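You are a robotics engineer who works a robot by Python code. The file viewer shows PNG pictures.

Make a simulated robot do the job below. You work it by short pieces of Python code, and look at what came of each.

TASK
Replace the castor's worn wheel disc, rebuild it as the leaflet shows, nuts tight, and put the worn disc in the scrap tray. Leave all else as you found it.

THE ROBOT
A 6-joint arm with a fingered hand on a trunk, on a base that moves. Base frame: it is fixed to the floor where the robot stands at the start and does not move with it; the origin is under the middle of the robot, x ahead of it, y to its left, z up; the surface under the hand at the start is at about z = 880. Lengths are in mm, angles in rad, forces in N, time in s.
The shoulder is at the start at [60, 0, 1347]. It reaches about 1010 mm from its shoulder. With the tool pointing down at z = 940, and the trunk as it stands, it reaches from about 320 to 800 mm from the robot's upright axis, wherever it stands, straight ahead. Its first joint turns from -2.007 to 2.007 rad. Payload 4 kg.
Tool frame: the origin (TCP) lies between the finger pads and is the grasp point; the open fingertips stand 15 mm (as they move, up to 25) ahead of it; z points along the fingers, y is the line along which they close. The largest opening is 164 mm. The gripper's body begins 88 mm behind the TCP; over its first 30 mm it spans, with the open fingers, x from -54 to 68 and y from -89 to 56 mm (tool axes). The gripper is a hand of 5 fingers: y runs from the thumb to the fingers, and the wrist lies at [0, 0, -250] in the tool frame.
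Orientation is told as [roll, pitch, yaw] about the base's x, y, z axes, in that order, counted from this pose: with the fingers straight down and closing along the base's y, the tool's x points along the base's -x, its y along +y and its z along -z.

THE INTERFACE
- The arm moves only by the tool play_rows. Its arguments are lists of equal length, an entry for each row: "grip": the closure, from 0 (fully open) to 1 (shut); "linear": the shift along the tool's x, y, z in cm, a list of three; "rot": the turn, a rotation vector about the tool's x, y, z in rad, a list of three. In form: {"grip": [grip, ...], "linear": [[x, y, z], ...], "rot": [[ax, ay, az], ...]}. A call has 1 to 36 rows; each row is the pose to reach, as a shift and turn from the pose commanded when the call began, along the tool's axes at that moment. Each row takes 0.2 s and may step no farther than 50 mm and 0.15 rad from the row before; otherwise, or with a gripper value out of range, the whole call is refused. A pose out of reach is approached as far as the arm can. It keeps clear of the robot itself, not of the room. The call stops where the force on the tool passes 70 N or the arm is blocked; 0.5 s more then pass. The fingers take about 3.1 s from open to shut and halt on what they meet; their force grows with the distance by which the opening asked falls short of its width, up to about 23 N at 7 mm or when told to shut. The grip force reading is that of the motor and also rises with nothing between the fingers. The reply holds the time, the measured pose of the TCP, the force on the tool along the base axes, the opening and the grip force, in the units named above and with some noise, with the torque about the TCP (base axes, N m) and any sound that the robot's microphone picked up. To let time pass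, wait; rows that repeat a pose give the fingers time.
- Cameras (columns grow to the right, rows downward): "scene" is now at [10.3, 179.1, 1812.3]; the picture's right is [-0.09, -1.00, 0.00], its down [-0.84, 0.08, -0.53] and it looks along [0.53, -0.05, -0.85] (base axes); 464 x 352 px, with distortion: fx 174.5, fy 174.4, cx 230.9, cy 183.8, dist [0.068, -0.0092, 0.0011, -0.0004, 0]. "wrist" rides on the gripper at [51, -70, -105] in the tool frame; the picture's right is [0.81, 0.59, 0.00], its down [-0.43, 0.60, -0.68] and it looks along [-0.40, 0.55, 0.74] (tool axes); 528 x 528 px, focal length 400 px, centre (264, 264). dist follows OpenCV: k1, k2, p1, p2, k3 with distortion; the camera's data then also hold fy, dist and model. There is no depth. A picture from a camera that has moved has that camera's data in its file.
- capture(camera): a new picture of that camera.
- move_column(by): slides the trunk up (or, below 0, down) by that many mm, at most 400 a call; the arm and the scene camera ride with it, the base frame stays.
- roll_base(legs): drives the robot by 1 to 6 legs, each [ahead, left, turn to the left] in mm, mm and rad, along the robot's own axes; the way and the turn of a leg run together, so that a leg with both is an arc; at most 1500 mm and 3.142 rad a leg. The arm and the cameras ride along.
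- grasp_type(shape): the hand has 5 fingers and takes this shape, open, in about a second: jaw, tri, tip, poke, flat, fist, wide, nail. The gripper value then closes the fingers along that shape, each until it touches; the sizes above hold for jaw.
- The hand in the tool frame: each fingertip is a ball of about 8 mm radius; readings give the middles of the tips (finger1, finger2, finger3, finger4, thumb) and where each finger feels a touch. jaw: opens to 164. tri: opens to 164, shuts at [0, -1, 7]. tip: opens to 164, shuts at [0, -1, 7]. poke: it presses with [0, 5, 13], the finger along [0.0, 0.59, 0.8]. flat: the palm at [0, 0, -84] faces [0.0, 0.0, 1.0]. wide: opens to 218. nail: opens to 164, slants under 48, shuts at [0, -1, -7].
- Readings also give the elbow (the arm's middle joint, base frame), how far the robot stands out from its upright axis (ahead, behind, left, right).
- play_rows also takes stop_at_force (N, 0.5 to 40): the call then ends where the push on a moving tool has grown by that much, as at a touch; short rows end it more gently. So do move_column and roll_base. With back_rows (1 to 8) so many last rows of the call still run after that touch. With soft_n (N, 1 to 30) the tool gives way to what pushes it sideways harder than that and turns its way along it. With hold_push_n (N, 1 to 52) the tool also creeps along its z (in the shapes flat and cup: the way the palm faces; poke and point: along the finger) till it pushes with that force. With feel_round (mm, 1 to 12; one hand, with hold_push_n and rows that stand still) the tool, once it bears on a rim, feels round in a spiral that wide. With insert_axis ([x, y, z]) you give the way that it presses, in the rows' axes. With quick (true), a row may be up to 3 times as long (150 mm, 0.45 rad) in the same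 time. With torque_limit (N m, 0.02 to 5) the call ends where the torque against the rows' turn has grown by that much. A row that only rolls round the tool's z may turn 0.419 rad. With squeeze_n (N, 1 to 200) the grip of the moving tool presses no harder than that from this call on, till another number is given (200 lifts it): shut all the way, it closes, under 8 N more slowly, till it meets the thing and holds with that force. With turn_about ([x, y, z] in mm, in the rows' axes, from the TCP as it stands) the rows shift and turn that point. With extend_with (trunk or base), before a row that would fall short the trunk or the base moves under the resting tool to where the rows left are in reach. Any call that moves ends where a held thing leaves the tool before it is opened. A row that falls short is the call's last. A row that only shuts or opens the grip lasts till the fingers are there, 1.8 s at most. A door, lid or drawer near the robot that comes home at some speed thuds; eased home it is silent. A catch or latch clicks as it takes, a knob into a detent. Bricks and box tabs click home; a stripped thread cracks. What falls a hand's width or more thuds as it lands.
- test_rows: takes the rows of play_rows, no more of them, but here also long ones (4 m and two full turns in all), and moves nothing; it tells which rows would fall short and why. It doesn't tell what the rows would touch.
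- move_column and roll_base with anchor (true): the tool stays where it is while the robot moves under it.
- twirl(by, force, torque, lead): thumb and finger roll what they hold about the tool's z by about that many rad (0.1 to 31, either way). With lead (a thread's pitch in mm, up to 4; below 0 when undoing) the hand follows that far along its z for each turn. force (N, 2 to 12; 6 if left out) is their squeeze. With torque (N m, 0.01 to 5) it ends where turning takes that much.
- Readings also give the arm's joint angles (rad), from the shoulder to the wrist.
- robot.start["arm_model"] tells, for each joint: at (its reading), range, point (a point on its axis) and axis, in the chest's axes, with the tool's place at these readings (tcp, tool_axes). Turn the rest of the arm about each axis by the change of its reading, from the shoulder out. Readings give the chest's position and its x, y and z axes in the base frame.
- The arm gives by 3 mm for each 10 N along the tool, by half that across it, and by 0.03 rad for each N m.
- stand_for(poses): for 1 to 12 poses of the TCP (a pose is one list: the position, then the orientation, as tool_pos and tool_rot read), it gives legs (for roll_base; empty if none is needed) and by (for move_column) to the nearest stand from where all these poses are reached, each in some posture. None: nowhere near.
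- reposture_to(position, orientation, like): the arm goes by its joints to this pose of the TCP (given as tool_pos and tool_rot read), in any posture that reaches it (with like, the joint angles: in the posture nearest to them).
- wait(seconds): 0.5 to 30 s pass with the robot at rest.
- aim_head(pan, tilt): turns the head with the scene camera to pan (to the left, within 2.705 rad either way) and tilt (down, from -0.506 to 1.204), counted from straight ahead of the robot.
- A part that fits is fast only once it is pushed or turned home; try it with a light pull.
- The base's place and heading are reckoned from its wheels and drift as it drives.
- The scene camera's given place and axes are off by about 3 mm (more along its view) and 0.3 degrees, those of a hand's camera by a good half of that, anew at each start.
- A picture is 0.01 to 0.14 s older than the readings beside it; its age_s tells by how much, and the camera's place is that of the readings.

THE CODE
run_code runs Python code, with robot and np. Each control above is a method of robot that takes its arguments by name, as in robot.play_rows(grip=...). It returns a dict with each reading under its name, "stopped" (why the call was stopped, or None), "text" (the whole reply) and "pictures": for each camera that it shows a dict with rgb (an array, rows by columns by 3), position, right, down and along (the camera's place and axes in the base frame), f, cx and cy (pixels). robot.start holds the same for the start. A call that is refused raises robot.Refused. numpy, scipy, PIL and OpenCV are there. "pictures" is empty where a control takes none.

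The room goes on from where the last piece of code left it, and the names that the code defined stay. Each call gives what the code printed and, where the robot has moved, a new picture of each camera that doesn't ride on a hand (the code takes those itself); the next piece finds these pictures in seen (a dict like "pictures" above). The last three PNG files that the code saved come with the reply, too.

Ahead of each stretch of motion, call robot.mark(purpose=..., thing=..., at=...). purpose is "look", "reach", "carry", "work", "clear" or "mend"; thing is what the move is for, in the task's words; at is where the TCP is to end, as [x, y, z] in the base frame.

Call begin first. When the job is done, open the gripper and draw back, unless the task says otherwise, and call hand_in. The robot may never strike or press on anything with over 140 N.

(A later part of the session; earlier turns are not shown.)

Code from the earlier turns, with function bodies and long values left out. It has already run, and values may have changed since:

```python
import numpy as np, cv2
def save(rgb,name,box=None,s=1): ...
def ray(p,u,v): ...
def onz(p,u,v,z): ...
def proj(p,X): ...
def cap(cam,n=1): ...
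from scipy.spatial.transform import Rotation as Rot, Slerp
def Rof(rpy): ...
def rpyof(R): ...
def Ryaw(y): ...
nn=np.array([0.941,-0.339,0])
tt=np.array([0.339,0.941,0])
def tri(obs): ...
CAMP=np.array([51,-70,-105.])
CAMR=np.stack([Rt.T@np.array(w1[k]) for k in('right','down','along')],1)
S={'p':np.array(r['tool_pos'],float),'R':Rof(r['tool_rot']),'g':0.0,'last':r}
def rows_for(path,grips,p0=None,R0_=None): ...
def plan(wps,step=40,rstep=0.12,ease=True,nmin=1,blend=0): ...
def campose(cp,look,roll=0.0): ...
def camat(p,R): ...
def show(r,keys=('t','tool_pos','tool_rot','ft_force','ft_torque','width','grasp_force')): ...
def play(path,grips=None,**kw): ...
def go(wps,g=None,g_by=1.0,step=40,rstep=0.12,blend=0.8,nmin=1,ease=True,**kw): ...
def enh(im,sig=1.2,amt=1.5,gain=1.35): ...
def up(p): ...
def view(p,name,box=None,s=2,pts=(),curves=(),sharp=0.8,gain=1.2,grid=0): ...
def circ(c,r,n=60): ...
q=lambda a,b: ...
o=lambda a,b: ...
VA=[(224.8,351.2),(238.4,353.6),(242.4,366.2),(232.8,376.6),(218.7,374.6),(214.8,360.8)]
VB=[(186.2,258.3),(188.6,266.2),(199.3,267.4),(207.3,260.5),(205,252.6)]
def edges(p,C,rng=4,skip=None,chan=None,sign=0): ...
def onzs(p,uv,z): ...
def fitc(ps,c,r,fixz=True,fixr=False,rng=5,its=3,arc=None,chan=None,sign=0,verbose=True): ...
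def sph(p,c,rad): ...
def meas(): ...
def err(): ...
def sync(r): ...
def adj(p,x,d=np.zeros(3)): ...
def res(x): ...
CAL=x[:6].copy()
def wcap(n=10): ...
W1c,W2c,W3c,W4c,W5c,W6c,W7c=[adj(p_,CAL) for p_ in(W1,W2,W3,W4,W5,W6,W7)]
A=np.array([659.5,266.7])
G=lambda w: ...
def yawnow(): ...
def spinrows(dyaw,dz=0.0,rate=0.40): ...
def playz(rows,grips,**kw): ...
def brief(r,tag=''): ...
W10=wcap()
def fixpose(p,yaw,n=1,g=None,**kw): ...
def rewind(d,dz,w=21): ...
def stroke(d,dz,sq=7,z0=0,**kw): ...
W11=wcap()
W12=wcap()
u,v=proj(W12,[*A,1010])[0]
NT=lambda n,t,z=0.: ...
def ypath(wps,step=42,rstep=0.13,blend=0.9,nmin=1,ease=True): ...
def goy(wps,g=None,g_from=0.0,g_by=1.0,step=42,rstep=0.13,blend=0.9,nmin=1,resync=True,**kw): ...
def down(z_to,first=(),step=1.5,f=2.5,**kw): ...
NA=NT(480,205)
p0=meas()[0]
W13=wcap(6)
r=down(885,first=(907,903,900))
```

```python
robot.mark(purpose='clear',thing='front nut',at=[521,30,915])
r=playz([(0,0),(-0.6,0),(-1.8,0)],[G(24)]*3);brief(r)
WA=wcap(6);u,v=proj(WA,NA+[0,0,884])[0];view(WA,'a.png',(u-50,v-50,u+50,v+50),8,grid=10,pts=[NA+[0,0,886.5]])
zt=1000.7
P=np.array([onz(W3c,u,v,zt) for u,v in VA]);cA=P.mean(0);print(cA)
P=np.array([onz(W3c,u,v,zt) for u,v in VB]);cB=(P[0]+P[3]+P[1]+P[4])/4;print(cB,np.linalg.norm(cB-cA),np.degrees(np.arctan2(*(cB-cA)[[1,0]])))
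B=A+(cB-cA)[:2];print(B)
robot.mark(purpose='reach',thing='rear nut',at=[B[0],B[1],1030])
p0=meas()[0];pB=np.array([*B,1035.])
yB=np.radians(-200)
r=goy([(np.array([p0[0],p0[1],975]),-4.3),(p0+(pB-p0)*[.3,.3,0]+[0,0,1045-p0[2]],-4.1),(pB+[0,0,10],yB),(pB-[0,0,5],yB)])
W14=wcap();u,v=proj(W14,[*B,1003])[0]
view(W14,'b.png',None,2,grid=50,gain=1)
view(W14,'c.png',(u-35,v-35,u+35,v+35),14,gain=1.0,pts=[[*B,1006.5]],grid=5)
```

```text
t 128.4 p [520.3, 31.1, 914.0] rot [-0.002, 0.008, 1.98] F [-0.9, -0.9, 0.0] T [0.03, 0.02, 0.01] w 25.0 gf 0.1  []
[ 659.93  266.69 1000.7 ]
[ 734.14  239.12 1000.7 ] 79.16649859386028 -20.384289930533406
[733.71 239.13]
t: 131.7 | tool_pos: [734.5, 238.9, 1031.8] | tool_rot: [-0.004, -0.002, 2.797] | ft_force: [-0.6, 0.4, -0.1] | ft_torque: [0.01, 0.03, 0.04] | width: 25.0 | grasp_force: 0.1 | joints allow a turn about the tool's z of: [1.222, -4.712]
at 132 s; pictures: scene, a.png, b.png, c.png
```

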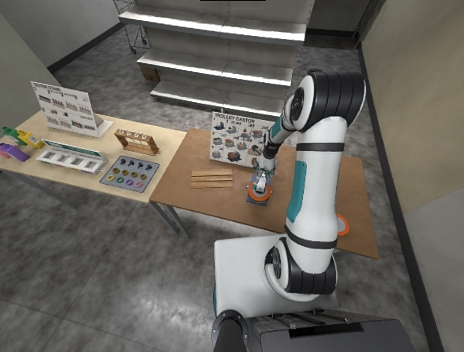

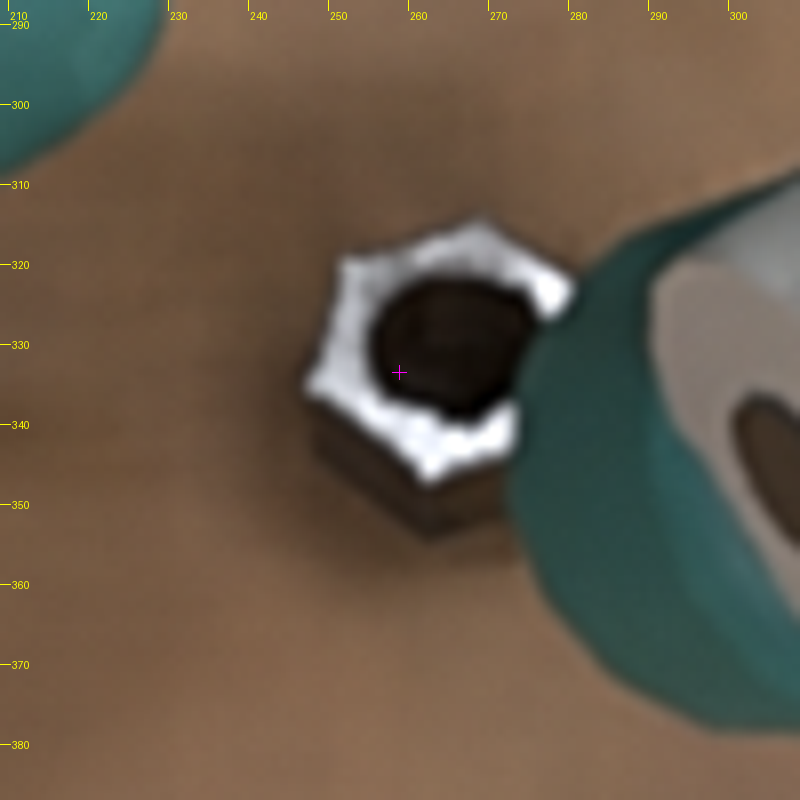

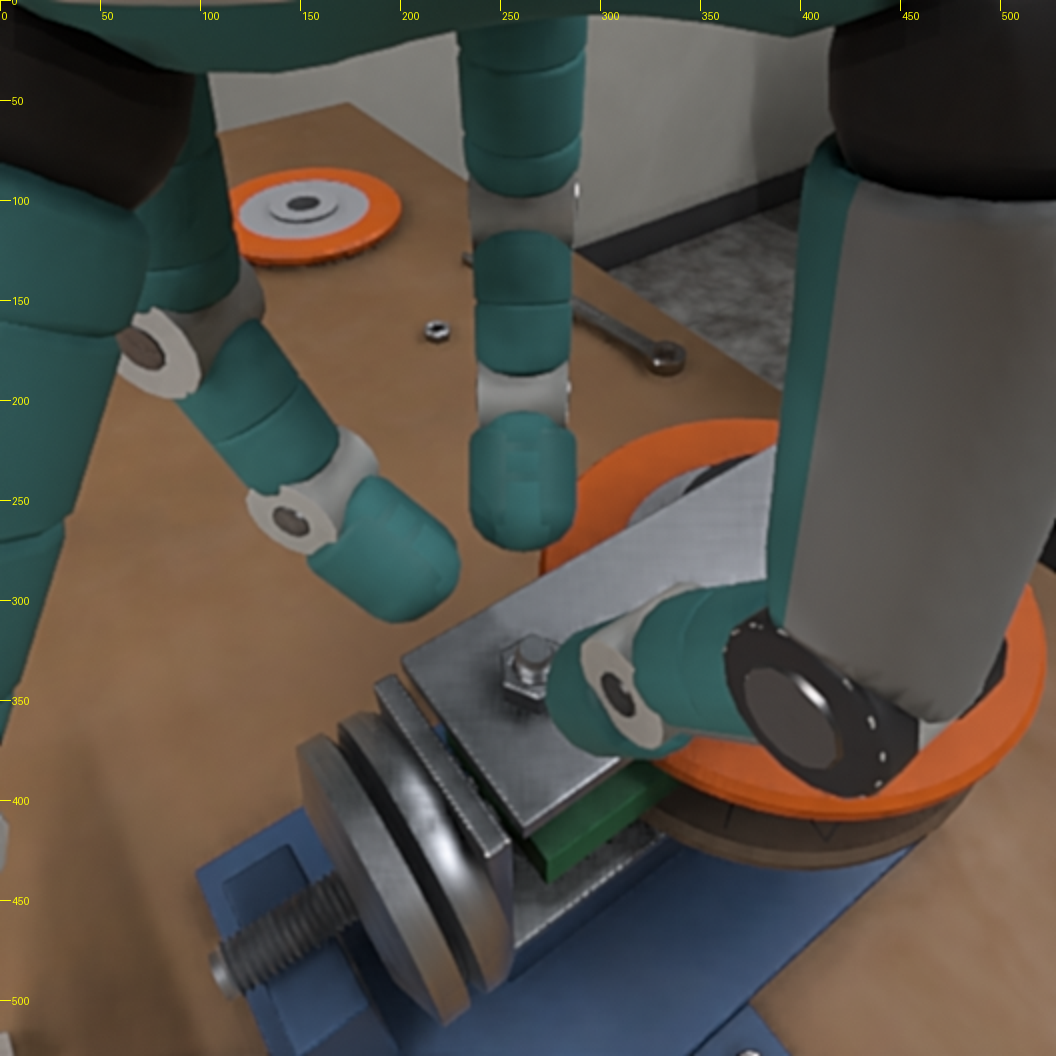

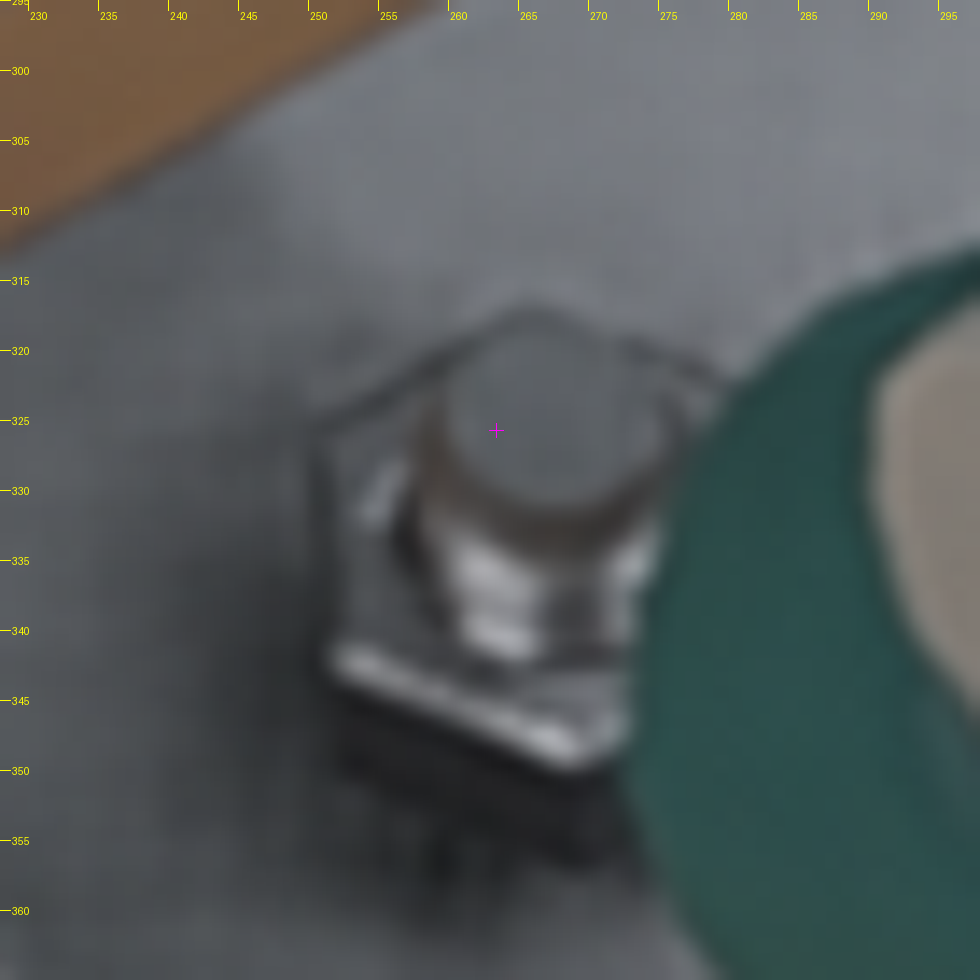

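```python
print(onz(W14,267.3,324.5,1006.8),tri([(W14,267.3,324.5),(W3c,195.7,253.0)]),tri([(W14,267.3,333.3),(W3c,196.8,259.6),(W1c,247.4,237.6)]))
Bm=onz(W14,267.3,324.5,1006.8)[:2];B=0.7*Bm+0.3*B;print(B,np.linalg.norm(B-A))
robot.mark(purpose='reach',thing='rear nut',at=[B[0],B[1],1011])
yB=np.radians(-140)
r=goy([(np.array([*B,1018.]),yB)],rstep=0.14)
e=err();r=play([(np.array([*(B-e[:2]),z]),S['R']) for z in (1015,1012.5,1011.3)],stop_at_force=3)
r=playz([(0,0)],[1.0],squeeze_n=12);print(r['text'])
W15=wcap();u,v=proj(W15,[*B,1003])[0]
view(W15,'b.png',None,2,grid=50,gain=1,pts=[[*B,1006.5]])
```

```text
[ 732.57  240.14 1006.8 ] (array([ 733.  ,  240.05, 1007.75]), [array([-0.8, -0.7]), array([-0.5,  0.4])]) (array([732.78, 239.18, 999.81]), [array([-2.4,  0.3]), array([1.2, 1.9]), array([-0.1, -1.4])])
[732.91 239.84] 78.1687690168738
t: 134.0 | tool_pos: [731.9, 239.2, 1016.7] | tool_rot: [-0.002, -0.005, -2.448] | ft_force: [-0.3, 0.3, 0.6] | ft_torque: [-0.02, 0.02, 0.03] | width: 25.0 | grasp_force: 0.1 | joints allow a turn about the tool's z of: [2.269, -3.665]
t: 134.9 | tool_pos: [734.1, 240.6, 1010.8] | tool_rot: [-0.002, -0.005, -2.449] | ft_force: [-0.5, -0.5, 1.3] | ft_torque: [-0.03, -0.03, -0.02] | width: 25.1 | grasp_force: 0.1 | touch: [-, -, [-9.9, 15.1, 15.9], -, -] | joints allow a turn about the tool's z of: [2.269, -3.665]
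t: 135.6
tool_pos: [734.2, 240.5, 1010.9]
tool_rot: [0.0, -0.005, -2.449]
ft_force: [-0.5, -1.0, 2.7]
mean force: [0.48, -0.52, 1.88]
ft_torque: [-0.01, 0.0, 0.01]
width: 15.1
grasp_force: 0.0
shape: tip
fingertips: [[111.0, -35.9, -8.9], [11.6, 16.2, 6.9], [-6.4, 10.7, 8.0], [-110.9, -35.9, -9.6], [-0.5, -14.0, 5.9]]
touch: [-, -, [-7.0, 8.7, 14.5], -, [0.7, -9.8, 11.4]]
joint angles: [0.119, 0.702, 0.0, 1.911, -0.003, 0.529, 0.759]
elbow: [500.0, 267.9, 1592.2]
joints allow a turn about the tool's z of: [2.269, -3.665]
trunk travel left (down, up): [-875.0, 115.0]
robot x, y, heading: [178.6, 297.9, -0.0]
stands out: [627.0, 339.0, 312.0, 313.0]
chest position: [184.5, 299.1, 1346.8]
chest axes: [[1.0, -0.001, -0.0016], [0.001, 1.0, -0.0005], [0.0016, 0.0005, 1.0]]
head pan, tilt: [-0.094, 1.012]
at 136 s; pictures: scene, b.png
```

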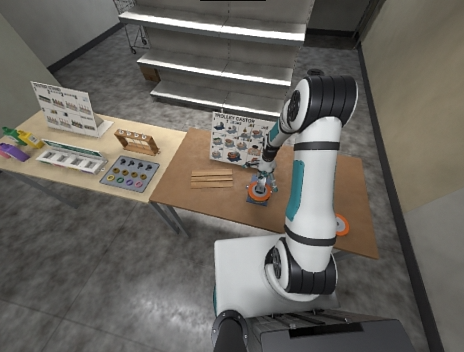

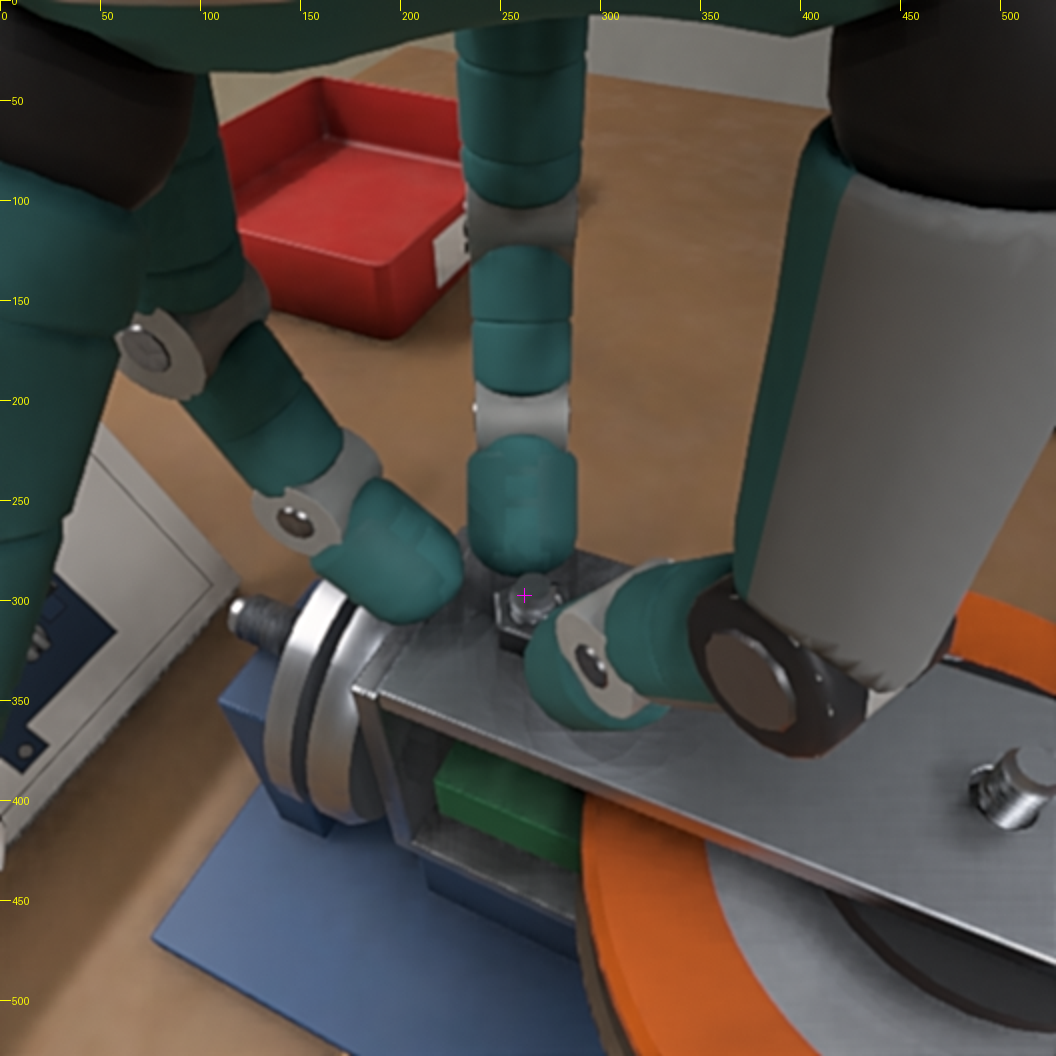

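```python
robot.mark(purpose='work',thing='rear nut',at=[B[0],B[1],1012])
r=play([(S['p']+[-1.4,-0.6,0.8],S['R'])]*3,1.0);brief(r);print(r['fingertips'])
for i in range(4):
    r=playz([(0,-0.08)],[1.0]);brief(r);print(r['fingertips'])
    if r['stopped']: break
W16=wcap();u,v=proj(W16,[*B,1003])[0]
view(W16,'b.png',(u-60,v-60,u+60,v+60),9,grid=10,gain=1.4,pts=[[*B,1006.5]])
```

```text
t: 136.7 | tool_pos: [732.4, 238.1, 1011.4] | tool_rot: [-0.002, -0.007, -2.449] | ft_force: [-0.3, -0.6, 2.8] | mean force: [-0.28, -0.33, 2.05] | ft_torque: [-0.01, 0.0, -0.01] | width: 12.5 | grasp_force: 4.9 | touch: [-, -, [-3.0, 6.0, 8.7], -, [-0.1, -6.6, 10.2]] | joints allow a turn about the tool's z of: [2.269, -3.665]
 t 136.7 p [732.4, 238.1, 1011.4] rot [-0.002, -0.007, -2.449] F [-0.3, -0.6, 2.8] T [-0.01, 0.0, -0.01] w 12.5 gf 4.9  ['touch: [-, -, [-3.0, 6.0, 8.7], -, [-0.1, -6.6, 10.2]]']
[[104.9, -34.2, -4.2], [8.7, 11.3, 5.0], [-6.4, 10.1, 5.7], [-104.3, -34.1, -4.2], [1.0, -11.0, 4.7]]
 t 137.4 p [732.3, 238.4, 1011.7] rot [-0.003, -0.008, -2.371] F [0.0, -1.7, 2.8] T [-0.02, -0.01, 0.01] w 12.5 gf 4.6  ['touch: [-, -, [-3.3, 5.9, 9.9], -, [-0.2, -7.2, 9.8]]']
[[104.9, -34.2, -4.2], [8.0, 10.5, 3.9], [-7.0, 9.1, 5.9], [-101.1, -33.3, -2.0], [1.0, -11.0, 4.7]]
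 t 138.1 p [731.8, 239.0, 1011.5] rot [0.0, 0.0, -2.285] F [0.4, -2.6, 3.6] T [-0.03, 0.0, -0.03] w 12.3 gf 4.9  ['touch: [-, -, [-2.6, 5.2, 9.8], -, [-0.2, -5.7, 10.6]]']
[[102.0, -32.7, -3.3], [7.7, 10.9, 3.7], [-5.9, 8.9, 5.9], [-102.8, -32.9, -3.1], [0.2, -10.3, 4.5]]
 t 138.8 p [732.3, 239.0, 1011.9] rot [0.0, -0.002, -2.209] F [-0.5, -2.4, 5.6] T [-0.09, 0.0, -0.05] w 11.6 gf 7.1  ['touch: [-, -, [-3.5, 5.7, 9.9], -, [-0.2, -6.6, 7.3]]']
[[102.0, -32.7, -3.3], [7.7, 10.9, 3.7], [-5.7, 7.1, 4.5], [-104.4, -33.9, -3.4], [0.2, -10.3, 4.5]]
 t 139.5 p [731.1, 239.3, 1012.8] rot [-0.001, 0.0, -2.125] F [-1.6, -1.7, 7.1] T [-0.09, 0.03, 0.0] w 10.3 gf 8.7  ['touch: [-, [3.3, 3.0, 6.1], [-3.9, 5.6, 11.6], -, [-0.2, -4.2, 6.4]]']
[[93.7, -30.8, 1.9], [6.4, 7.4, 2.8], [-5.7, 7.1, 4.5], [-97.4, -32.2, 1.3], [0.4, -8.1, 4.1]]
at 139 s; pictures: scene, b.png
```

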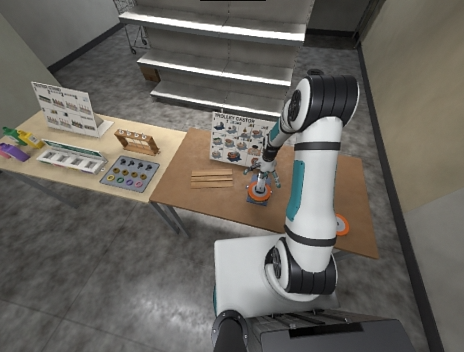

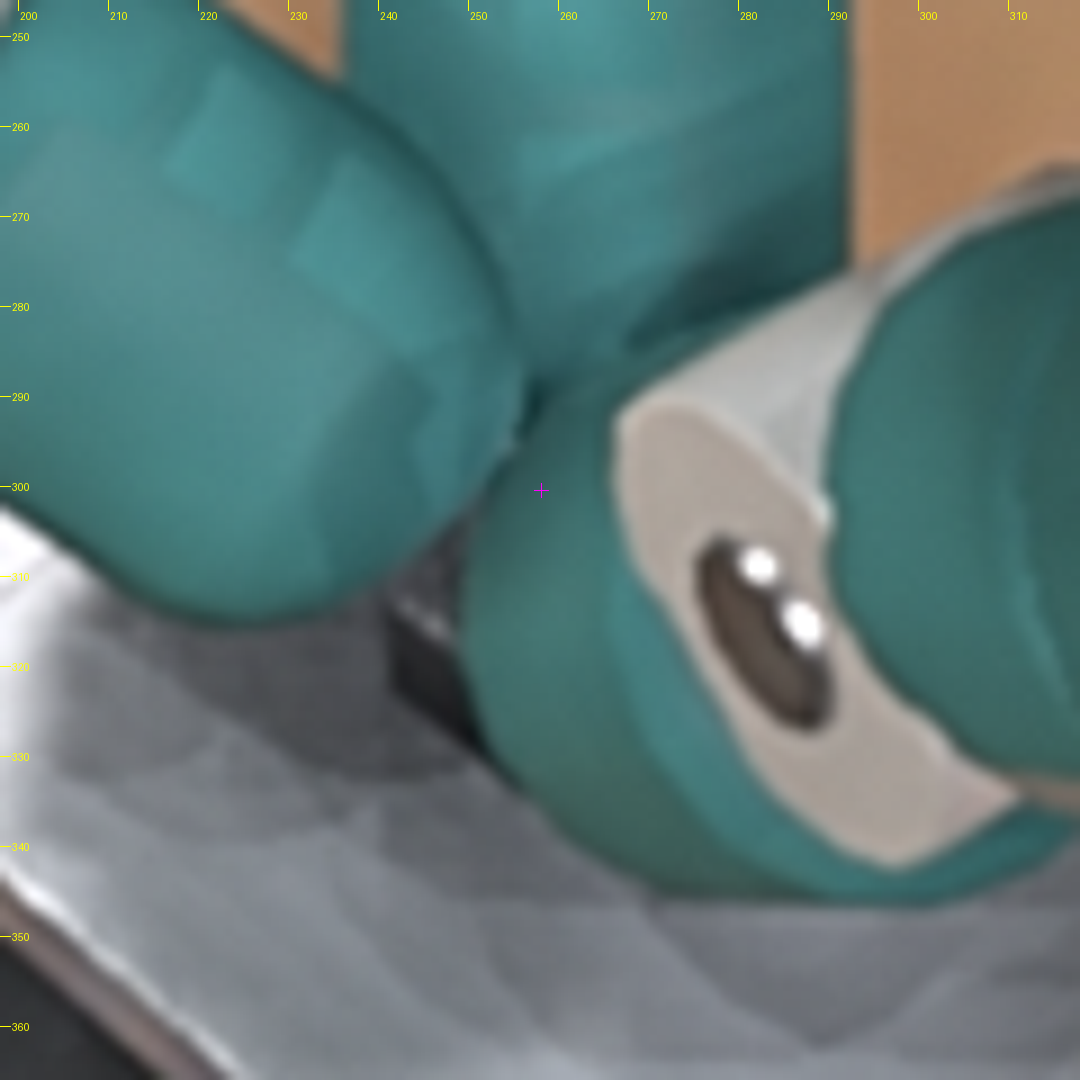

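```python
robot.mark(purpose='mend',thing='rear nut',at=[B[0],B[1],995.5])
S['p'],S['R']=meas();yB=np.radians(-140)
r=play([(S['p'],S['R']),(np.array([*B,1019.]),Ryaw(-2.25)),(np.array([*B,1028.]),Ryaw(-2.36))],[G(24),G(30),G(45)])
r=robot.grasp_type(shape='nail');S['g']=0;S['last']=r
r=goy([(np.array([*B,1027.]),yB)],g=G(24),g_by=0.01,nmin=1)
r=goy([(np.array([*B,1009.]),yB)],nmin=4)
print(r['fingertips'],r['chest position'])
W17=wcap();u,v=proj(W17,[*B,1003])[0]
view(W17,'b.png',(u-40,v-40,u+40,v+40),12,grid=5,gain=1.4,pts=[[*B,1006.5]])
```

```text
t: 142.2 | tool_pos: [733.1, 239.6, 1026.4] | tool_rot: [-0.004, -0.003, -2.36] | ft_force: [0.1, 0.3, -0.2] | ft_torque: [0.07, -0.01, 0.02] | width: 43.9 | grasp_force: 0.1 | joints allow a turn about the tool's z of: [2.269, -3.665]
t: 143.8 | tool_pos: [732.7, 239.8, 1026.4] | tool_rot: [0.002, 0.004, -2.443] | ft_force: [0.1, -0.4, -0.1] | ft_torque: [0.02, -0.03, 0.03] | width: 141.3 | grasp_force: 0.0 | joints allow a turn about the tool's z of: [2.269, -3.665]
t: 145.2 | tool_pos: [734.5, 240.7, 1009.4] | tool_rot: [0.002, 0.003, -2.443] | ft_force: [-0.3, 1.0, 0.3] | ft_torque: [0.05, 0.01, 0.02] | width: 54.5 | grasp_force: 0.1 | joints allow a turn about the tool's z of: [2.269, -3.665]
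[[113.1, -37.2, -11.2], [18.2, 23.7, -6.9], [-18.2, 25.4, -7.1], [-112.9, -36.8, -11.1], [0.2, -41.3, 2.7]] [183.6, 299.2, 1346.7]
at 145 s; pictures: scene, b.png
```

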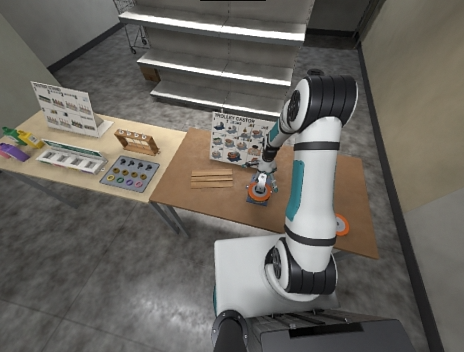

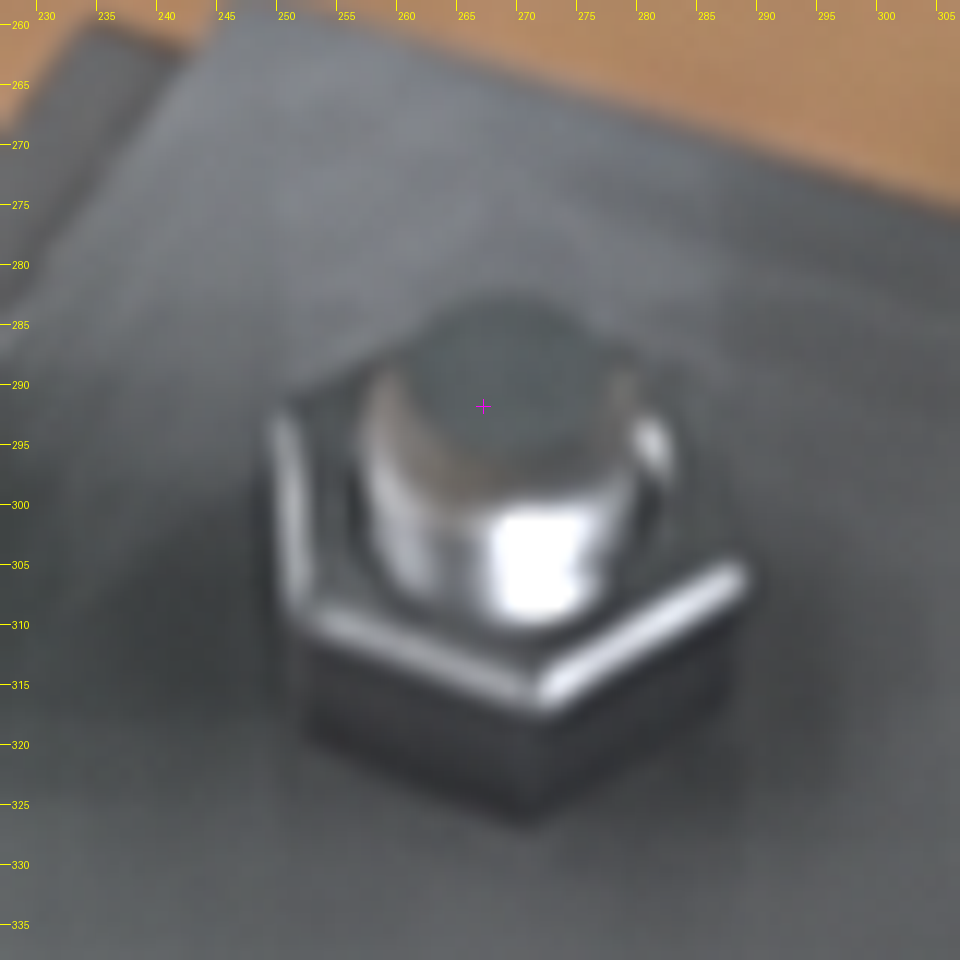

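```python
for i in range(4):
    c=robot.capture(camera='wrist');pw=c['pictures']['wrist'];print(repr(c['text']),c['taken'],pw['position'],pw['along'].tolist())
pm,Rm=meas();print(Rm.T@(pw['position']-pm))
def tcp_of(W):
    # W is upright and calibrated: undo both to get the TCP that the readings imply
    Rc=np.stack([W['right'],W['down'],W['along']],1)@Rot.from_rotvec(CAL[3:6]).as_matrix().T
    pos=W['position']-Rc@CAL[:3];R=Rot.from_matrix((Rc*[-1,-1,1])@CAMR.T).as_matrix()
    return pos-R@CAMP,R
print(tcp_of(W17)[0],rpyof(tcp_of(W17)[1])*1000,pm,rpyof(Rm)*1000)
for W_ in (W14,W15,W10,W4c,W5c,W6c): print(tcp_of(W_)[0],rpyof(tcp_of(W_)[1])*1000)
print(onz(W17,269.1,289.6,1006.6),onz(W17,269.3,299.3,1000.9),onz(W15,266.5,295.5,1006.6))
```

```text
'taken'  [ 728.8  326.3 1114.8] [0.0501, -0.675, -0.7361]
'taken'  [ 728.8  326.3 1114.8] [0.0501, -0.675, -0.7361]
'taken'  [ 728.8  326.3 1114.8] [0.0501, -0.675, -0.7361]
'taken'  [ 728.8  326.3 1114.8] [0.0501, -0.675, -0.7361]
[  51.    -69.   -105.39]
[ 734.68  239.79 1009.34] [    3.05     1.37 -2443.21] [ 734.5  240.7 1009.4] [    2.     3. -2443.]
[ 734.57  239.11 1031.32] [  -3.1    -4.65 2798.46]
[ 733.03  238.1  1010.65] [   -3.96    -4.34 -2446.69]
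[ 659.58  265.21 1027.2 ] [  -6.38   -2.9  1974.99]
[ 659.79  264.89 1021.78] [   -7.28    -3.62 -1399.26]
[661.49 267.24 994.01] [   -6.83    -5.56 -1398.71]
[ 660.19  266.13 1000.3 ] [ -6.38   1.12 332.16]
[ 732.36  238.87 1006.6 ] [ 732.28  238.69 1000.9 ] [ 731.46  238.8  1006.6 ]
at 146 s; pictures: none, as the robot has not moved
```

```python
def play(path,grips=None,quiet=False,**kw):
    if grips is None: grips=[S['g']]*len(path)
    elif np.isscalar(grips): grips=[grips]*len(path)
    p0=S['p'].copy();r=robot.play_rows(**rows_for(path,grips),**kw);S['last']=r
    pm,Rm=meas()
    if (r['stopped'] and 'row\'s line' not in r['stopped']) or 'soft_n' in kw or 'feel_round' in kw:
        S['p'],S['R']=pm,Rm
    elif r['stopped']:
        P=[p0]+[np.array(q[0],float) for q in path];best=None
        for a,b,q in zip(P[:-1],P[1:],path):
            d=b-a;s=np.clip((pm-a)@d/max(d@d,1e-9),0,1);x=a+s*d
            if best is None or np.linalg.norm(pm-x)<best[0]: best=(np.linalg.norm(pm-x),x,q[1])
        S['p'],S['R']=best[1],best[2]
    else:
        S['p']=np.array(path[-1][0],float);S['R']=path[-1][1]
        if 'hold_push_n' in kw: S['p'][2]=pm[2]-0.3*kw['hold_push_n']
    S['g']=grips[-1]
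    if not quiet: brief(r,'cmd '+str(S['p']))
    return r
def trim(k=0.3):
    pm,Rm=meas();S['p']=S['p']+k*(pm-S['p']);S['R']=Rot.from_rotvec(k*Rot.from_matrix(Rm@S['R'].T).as_rotvec()).as_matrix()@S['R']
def goy(wps,g=None,g_from=0.0,g_by=1.0,step=42,rstep=0.13,blend=0.9,nmin=1,**kw):
    path=ypath(wps,step,rstep,blend,nmin);n=len(path)
    gs=[S['g']]*n if g is None else [S['g']+(g-S['g'])*float(np.clip(((i+1)/n-g_from)/max(1e-6,g_by-g_from),0,1)) for i in range(n)]
    while len(path)>36:
        r=play(path[:30],gs[:30],**kw);path=path[30:];gs=gs[30:]
        if r['stopped']: return r
    return play(path,gs,**kw)
def aim(W,X,intool=(0,0)):
    """re-base the commanded xy on the picture; returns the TCP xy that puts X at the tool point intool"""
    p,R=tcp_of(W);rel=np.array(X[:2])-p[:2]
    return S['p'][:2]+rel-(S['R']@np.array([*intool,0.]))[:2]
B=np.array([732.3,239.2]);S['p']=np.array([734.6,240.2,1009.3]);S['R']=Rof([0.002,0.002,yB])
xy=aim(W17,[732.3,238.8],(0,0.3));print(xy)
robot.mark(purpose='reach',thing='rear nut',at=[xy[0],xy[1],995.5])
r=play([(np.array([*xy,z]),Ryaw(yB)) for z in (1006,1002,999,997.5,996.5,995.5,994.5,993.5)],stop_at_force=2)
r=play([(S['p']+[0,0,0.5],S['R'])]*1,G(24))
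robot.mark(purpose='work',thing='rear nut',at=[xy[0],xy[1],996])
r=playz([(0,0)]*3,[1.0]*3,squeeze_n=12);brief(r);print(r['fingertips'])
for i in range(4):
    r=playz([(0,-0.08)],[1.0]);brief(r);print(r['fingertips'])
    if r['stopped']: break
W16=wcap(4);u,v=proj(W16,[*B,1003])[0]
view(W16,'b.png',(u-60,v-60,u+60,v+60),9,grid=10,gain=1.4,pts=[[*B,1006.5]])
```

```text
[732.02 239.44]
cmd [732.02 239.44 993.5 ] t 147.4 p [731.4, 238.6, 995.0] rot [-0.003, -0.003, -2.441] F [0.9, 0.3, 1.9] T [0.0, 0.0, 0.01] w 24.7 gf 0.0  ['touch: [-, [12.2, 14.1, -0.1], [-12.6, 16.2, -0.2], -, -]']
cmd [732.02 239.44 994.  ] t 147.7 p [731.4, 238.6, 995.0] rot [-0.003, -0.005, -2.441] F [0.7, -0.2, 2.4] T [0.0, -0.02, 0.01] w 24.7 gf 0.0  ['touch: [-, [12.3, 14.8, 0.0], [-12.6, 16.0, -0.5], -, [-0.2, -20.1, -0.4]]']
 t 148.8 p [731.4, 239.0, 994.2] rot [-0.003, -0.005, -2.442] F [-0.2, -0.5, 2.0] T [-0.04, -0.01, 0.01] w 11.3 gf 11.9  ['touch: [-, [4.5, 6.5, -6.5], [-2.7, 5.8, -6.0], -, [-0.1, -7.8, -7.1]]']
[[110.2, -35.9, -9.7], [7.5, 11.4, -7.9], [-6.5, 9.7, -8.0], [-111.0, -36.1, -8.9], [0.0, -12.3, -7.2]]
 t 149.5 p [731.7, 239.1, 994.4] rot [-0.003, -0.005, -2.367] F [-0.1, -2.5, 2.5] T [0.02, -0.02, -0.02] w 10.8 gf 12.4  ['touch: [-, [4.5, 6.4, -4.9], [-4.2, 5.9, -3.5], -, [-1.9, -7.5, -5.4]]']
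[[96.6, -32.2, 0.9], [6.9, 11.4, -7.8], [-8.0, 9.6, -8.0], [-98.4, -32.4, 0.8], [0.0, -12.3, -7.2]]
 t 150.1 p [731.7, 239.1, 994.4] rot [0.004, -0.003, -2.289] F [0.7, -1.6, 2.3] T [-0.02, -0.04, -0.06] w 10.7 gf 11.7  ['touch: [-, [3.7, 5.9, -4.6], [-4.1, 5.8, -3.5], -, [-1.0, -6.9, -4.6]]']
[[89.2, -28.9, 5.4], [6.9, 11.4, -7.8], [-8.0, 9.6, -8.0], [-90.7, -29.2, 3.6], [0.0, -12.3, -7.2]]
 t 150.5 p [731.7, 238.9, 994.4] rot [0.003, -0.004, -2.205] F [2.8, -0.3, 2.6] T [-0.01, -0.01, 0.01] w 10.7 gf 12.3  ['touch: [-, [4.7, 5.7, -3.9], [-2.7, 5.9, -4.7], -, [-0.9, -7.2, -5.3]]']
[[89.2, -28.9, 5.4], [7.9, 11.0, -8.3], [-8.0, 9.6, -8.0], [-89.4, -28.6, 3.5], [0.0, -12.3, -7.2]]
 t 151.1 p [731.6, 238.9, 994.4] rot [0.004, -0.004, -2.123] F [1.2, -0.1, 2.5] T [0.03, -0.01, 0.01] w 10.7 gf 12.1  ['touch: [-, [4.0, 5.7, -4.4], [-2.4, 6.5, -5.8], -, [-1.0, -7.1, -5.5]]']
[[89.2, -28.9, 5.4], [7.9, 11.0, -8.3], [-7.6, 9.3, -7.9], [-89.4, -28.6, 3.5], [0.0, -12.3, -7.2]]
at 151 s; pictures: scene, b.png
```

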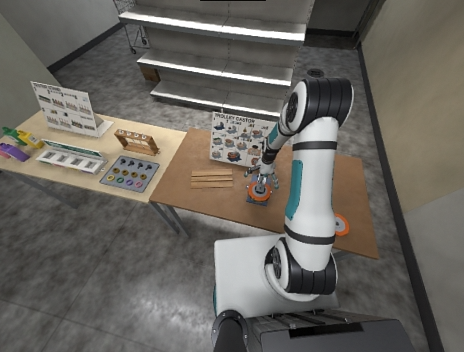

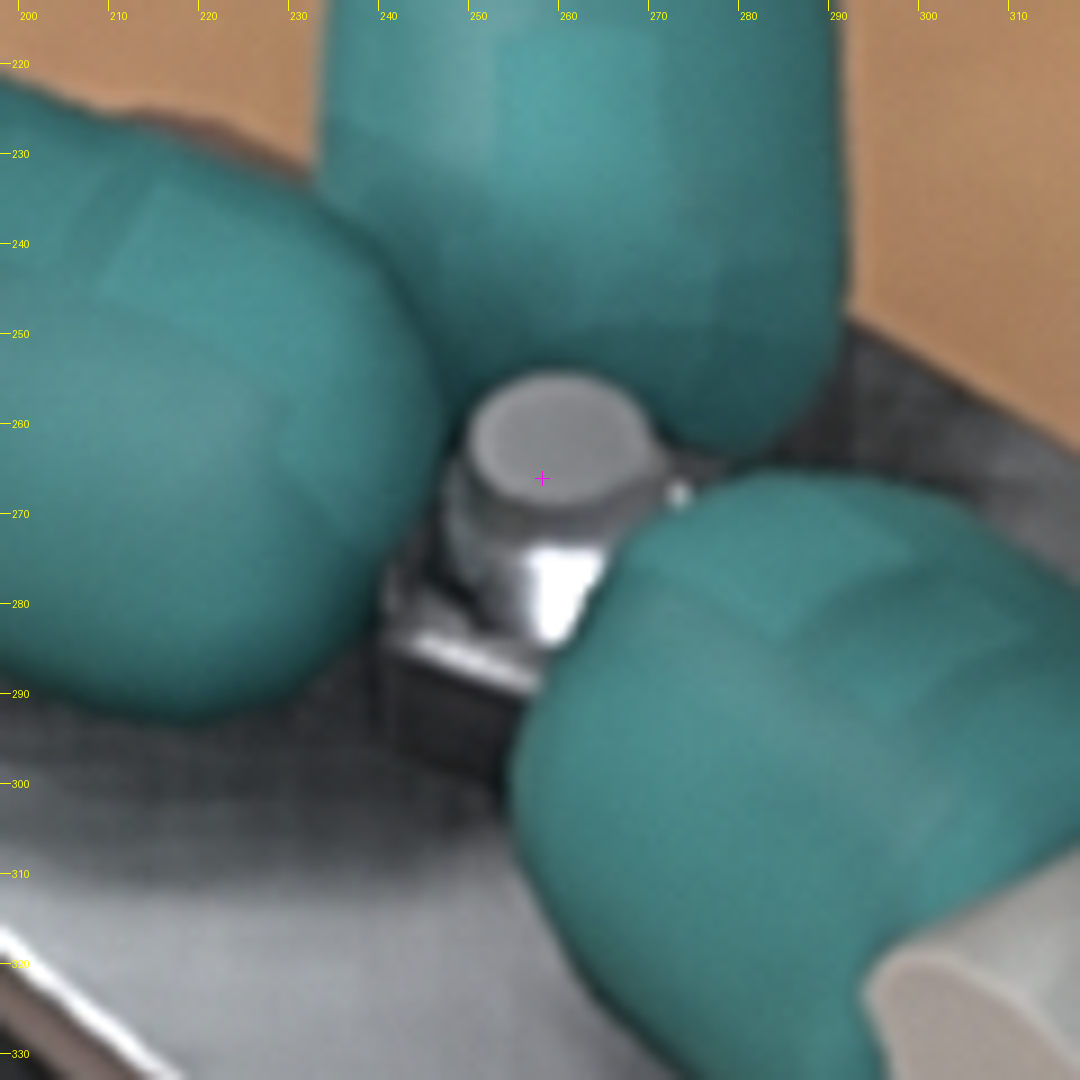

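```python
rows=spinrows(0.95,0.6,rate=0.25);r=playz(rows,[G(8.5)]*len(rows));brief(r);print(r['fingertips'])
```

```text
t 152.4 p [733.1, 240.5, 994.8] rot [0.0, -0.009, -1.173] F [2.3, -0.7, 1.5] T [0.01, 0.02, -0.02] w 10.7 gf 7.3  ['touch: [-, [4.0, 6.8, -5.3], [-4.4, 5.2, -4.1], -, [-0.5, -5.9, -6.0]]']
[[89.2, -28.9, 5.4], [7.9, 11.0, -8.3], [-8.3, 9.9, -7.5], [-89.4, -28.6, 3.5], [0.0, -12.3, -7.2]]
at 152 s; pictures: scene
```

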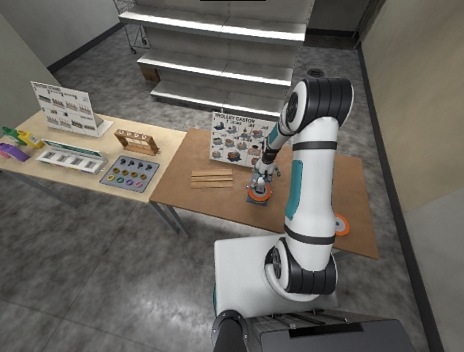

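```python
r=playz([(0,0)],[G(22)]);brief(r);print(r['fingertips'])
```

```text
t 153.9 p [730.6, 240.0, 995.4] rot [-0.002, -0.008, -1.172] F [-0.5, 0.2, 1.7] T [0.0, -0.03, 0.01] w 24.3 gf 5.8  ['touch: [-, [11.1, 17.3, -0.3], [-12.1, 15.5, -0.1], -, [2.5, -14.9, -0.2]]']
[[104.5, -33.0, -3.1], [11.8, 17.7, -8.8], [-12.0, 15.9, -8.2], [-103.7, -33.9, -2.8], [0.1, -18.3, -8.3]]
at 154 s; pictures: scene
```

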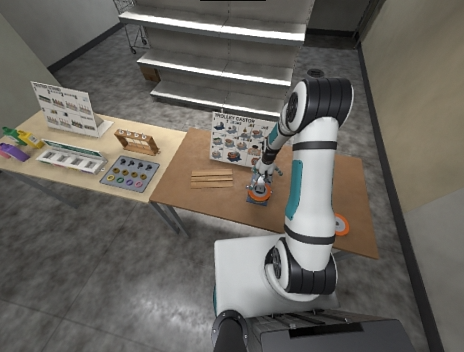

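```python
rows=spinrows(-np.pi,1.5,rate=0.35);r=playz(rows,[G(22)]*len(rows));brief(r);print(r['fingertips'],S['p'])
r=playz([(0.05,0)],[G(8.5)]);brief(r);print(r['fingertips'])
rows=spinrows(0.6,0.1,rate=0.15);r=playz(rows,[G(8.5)]*len(rows));brief(r);print(r['fingertips'])
```

```text
t 154.7 p [730.9, 240.6, 996.2] rot [-0.004, -0.007, -1.272] F [-0.2, 0.2, 1.6] T [0.04, -0.02, -0.02] w 21.3 gf 0.0 stopped in row 2: the held thing left the tool; the commanded pose is now the measured one ['touch: [-, [11.2, 14.8, -0.4], -, -, [0.0, -19.1, 1.8]]']
[[112.3, -36.8, -10.8], [10.5, 15.2, -7.0], [-12.0, 15.3, -6.4], [-112.1, -37.4, -11.3], [-0.1, -18.6, -7.0]] [730.9 240.6 996.2]
 t 155.4 p [731.0, 240.0, 995.1] rot [-0.004, -0.007, -1.272] F [1.3, 0.8, 0.9] T [-0.01, -0.01, 0.04] w 12.2 gf 9.1  ['touch: [-, [3.9, 7.7, -4.9], [-3.9, 6.9, -5.6], -, [0.2, -6.2, -5.4]]']
[[111.4, -37.3, -9.6], [7.9, 11.3, -8.1], [-7.6, 11.4, -7.4], [-112.1, -37.4, -11.3], [-0.2, -13.0, -8.6]]
 t 157.0 p [730.8, 240.0, 997.0] rot [-0.01, 0.006, -0.67] F [0.7, 1.2, 6.3] T [0.13, 0.34, -0.19] w 11.3 gf 9.8  ['touch: [[96.0, -28.7, 6.2], [0.9, 7.5, -1.3], [-5.5, 7.5, -0.4], -, [-2.4, -6.1, -1.9]]']
[[97.2, -30.1, 1.8], [6.9, 9.6, -8.7], [-7.6, 11.4, -7.4], [-100.1, -32.3, 0.0], [-0.5, -10.7, -8.2]]
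at 157 s; pictures: scene
```

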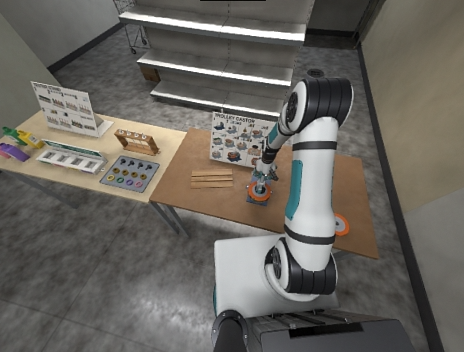

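```python
def spin_to(xy,z,yaw,grip,pre=0,rate=0.40,tries=2,**kw):
    """roll the upright tool to an unwrapped yaw; the first pre rows only set the grip"""
    for k in range(tries):
        y0=yawnow();yc=rpyof(S['R'])[2];y0=yc+2*np.pi*np.round((y0-yc)/(2*np.pi))
        tgt=np.array([xy[0],xy[1],z]);off=np.linalg.norm(tgt[:2]-S['p'][:2])>0.05 or abs(S['R'][2,2])<0.9999995
        if off:
            ys=y0+np.clip(yaw-y0,-0.1,0.1)
            r=play([(S['p'],S['R'])]*pre+[(np.array([xy[0],xy[1],S['p'][2]+np.clip(z-S['p'][2],0,3)]),Ryaw(ys))],grip,quiet=True,**kw);pre=0;y0=ys
            if r['stopped']:
                if grip<1 and 'held thing' in r['stopped']: continue
                brief(r);return r
        rows=[(0,0)]*pre+spinrows(yaw-y0,z-S['p'][2],rate);pre=0
        r=playz(rows,[grip]*len(rows),**kw)
        if r['stopped'] and grip<1 and 'held thing' in r['stopped']: continue
        break
    brief(r,'yaw %.0f'%np.degrees(yawnow()));return r
D=np.radians
robot.mark(purpose='mend',thing='rear nut',at=[732,239.3,996.3])
r=playz([(0,0)],[G(22)]);brief(r);print(r['fingertips'])
r=spin_to([732.0,239.3],996.3,D(-155),G(22),tries=3);print(r['fingertips'])
W18=wcap(6);u,v=proj(W18,[*B,1003])[0]
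view(W18,'b.png',(u-40,v-40,u+40,v+40),12,grid=5,gain=1.4,pts=[[*B,1006.5]]);print(tcp_of(W18)[0])
```

```text
t 159.0 p [730.4, 239.8, 997.4] rot [-0.013, 0.007, -0.669] F [0.0, 0.2, 0.2] T [0.0, 0.01, 0.05] w 20.8 gf 0.1  ['touch: [[92.7, -29.5, 4.6], -, -, -, -]']
[[96.1, -30.7, 1.1], [10.6, 14.0, -7.4], [-12.0, 14.8, -8.5], [-100.1, -32.3, 0.0], [-0.2, -17.2, -9.5]]
yaw -155 t 161.4 p [733.4, 238.7, 994.9] rot [0.002, 0.0, -2.708] F [-0.2, 0.1, -0.2] T [0.01, -0.04, 0.03] w 22.3 gf 0.1  []
[[111.9, -36.9, -10.1], [11.2, 15.6, -7.7], [-11.0, 14.5, -6.8], [-111.8, -35.8, -9.4], [0.4, -18.5, -7.7]]
[731.91 238.11 995.25]
at 161 s; pictures: scene, b.png
```

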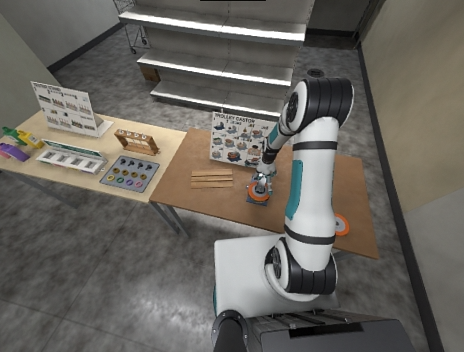

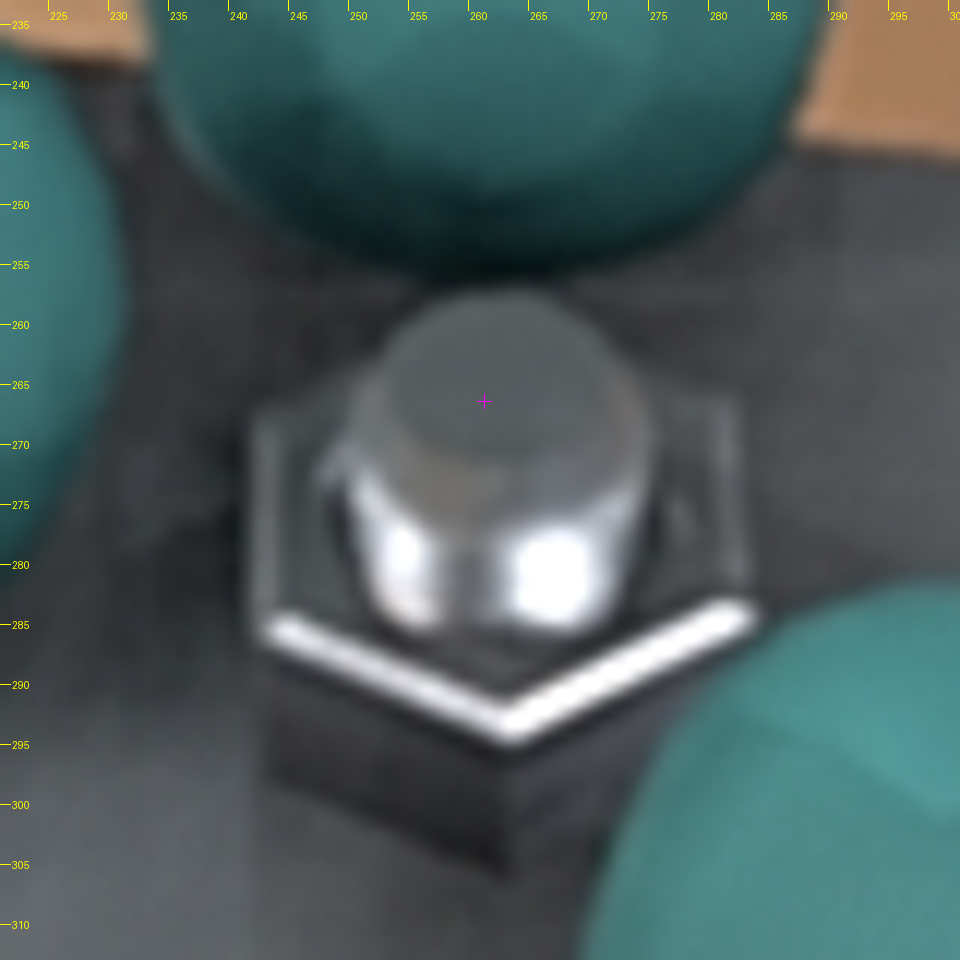

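```python
robot.mark(purpose='work',thing='rear nut',at=[732,239.3,998])
xy=S['p'][:2].copy();z=996.6
for i in range(5):
    r=spin_to(xy,z+0.3,D(-66),1.0,pre=1,rate=0.33,squeeze_n=8)
    if r['stopped']: break
    if i==4: break
    z+=0.15
    r=spin_to(xy,z,D(-155),G(22),pre=1,rate=0.33,tries=3)
    if r['stopped']: break
W18=wcap(6);u,v=proj(W18,[*B,1003])[0]
view(W18,'b.png',(u-40,v-40,u+40,v+40),12,grid=5,gain=1.2,pts=[[*B,1006.5]]);print(tcp_of(W18)[0])
```

```text
yaw -66 t 164.1 p [733.0, 240.5, 996.1] rot [-0.002, 0.0, -1.15] F [2.0, 2.5, 3.0] T [-0.06, -0.02, -0.02] w 9.2 gf 7.7  ['touch: [-, [4.1, 5.8, -5.3], [-3.0, 5.9, -5.1], -, [-1.3, -6.3, -5.1]]']
yaw -155 t 167.6 p [731.6, 238.6, 995.5] rot [0.002, -0.003, -2.709] F [0.0, 0.7, 0.2] T [-0.01, 0.04, 0.03] w 21.8 gf 0.1  []
yaw -66 t 169.8 p [732.1, 239.2, 996.0] rot [0.005, 0.0, -1.15] F [3.8, 1.1, 1.7] T [0.02, 0.02, -0.02] w 9.2 gf 8.0  ['touch: [-, [5.8, 5.9, -4.0], [-2.1, 5.9, -5.7], -, [1.7, -7.6, -4.3]]']
yaw -155 t 172.7 p [731.2, 239.0, 995.0] rot [-0.003, 0.002, -2.71] F [-0.1, 0.2, 0.3] T [0.0, 0.02, 0.01] w 22.4 gf 0.0  []
yaw -66 t 175.2 p [732.1, 239.8, 996.4] rot [-0.001, 0.0, -1.151] F [-0.1, 1.0, 1.3] T [-0.01, -0.01, -0.03] w 9.5 gf 7.6  ['touch: [-, [3.6, 6.4, -6.4], [-4.0, 5.9, -6.6], -, [0.5, -7.1, -5.1]]']
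yaw -155 t 177.9 p [731.8, 239.5, 996.3] rot [-0.001, 0.003, -2.707] F [0.8, -0.3, 0.4] T [-0.01, 0.04, 0.03] w 22.1 gf 0.0  []
yaw -66 t 180.2 p [733.6, 239.5, 996.6] rot [-0.002, 0.003, -1.145] F [3.6, 0.8, 1.0] T [-0.03, 0.04, -0.03] w 9.3 gf 7.4  ['touch: [-, [5.3, 5.6, -5.6], [-2.5, 6.3, -5.6], -, [1.4, -6.6, -6.1]]']
yaw -155 t 182.9 p [732.5, 239.1, 996.6] rot [-0.002, -0.002, -2.708] F [0.2, 0.1, -0.7] T [-0.01, 0.0, -0.02] w 22.6 gf 0.1  []
yaw -66 t 185.6 p [732.9, 239.4, 997.1] rot [-0.001, 0.003, -1.151] F [1.0, 1.0, 2.5] T [0.05, 0.03, 0.03] w 9.2 gf 8.2  ['touch: [-, [4.8, 5.2, -4.8], [-4.4, 4.6, -6.0], -, [1.1, -6.9, -5.3]]']
[732.83 237.44 996.13]
at 186 s; pictures: scene, b.png
```

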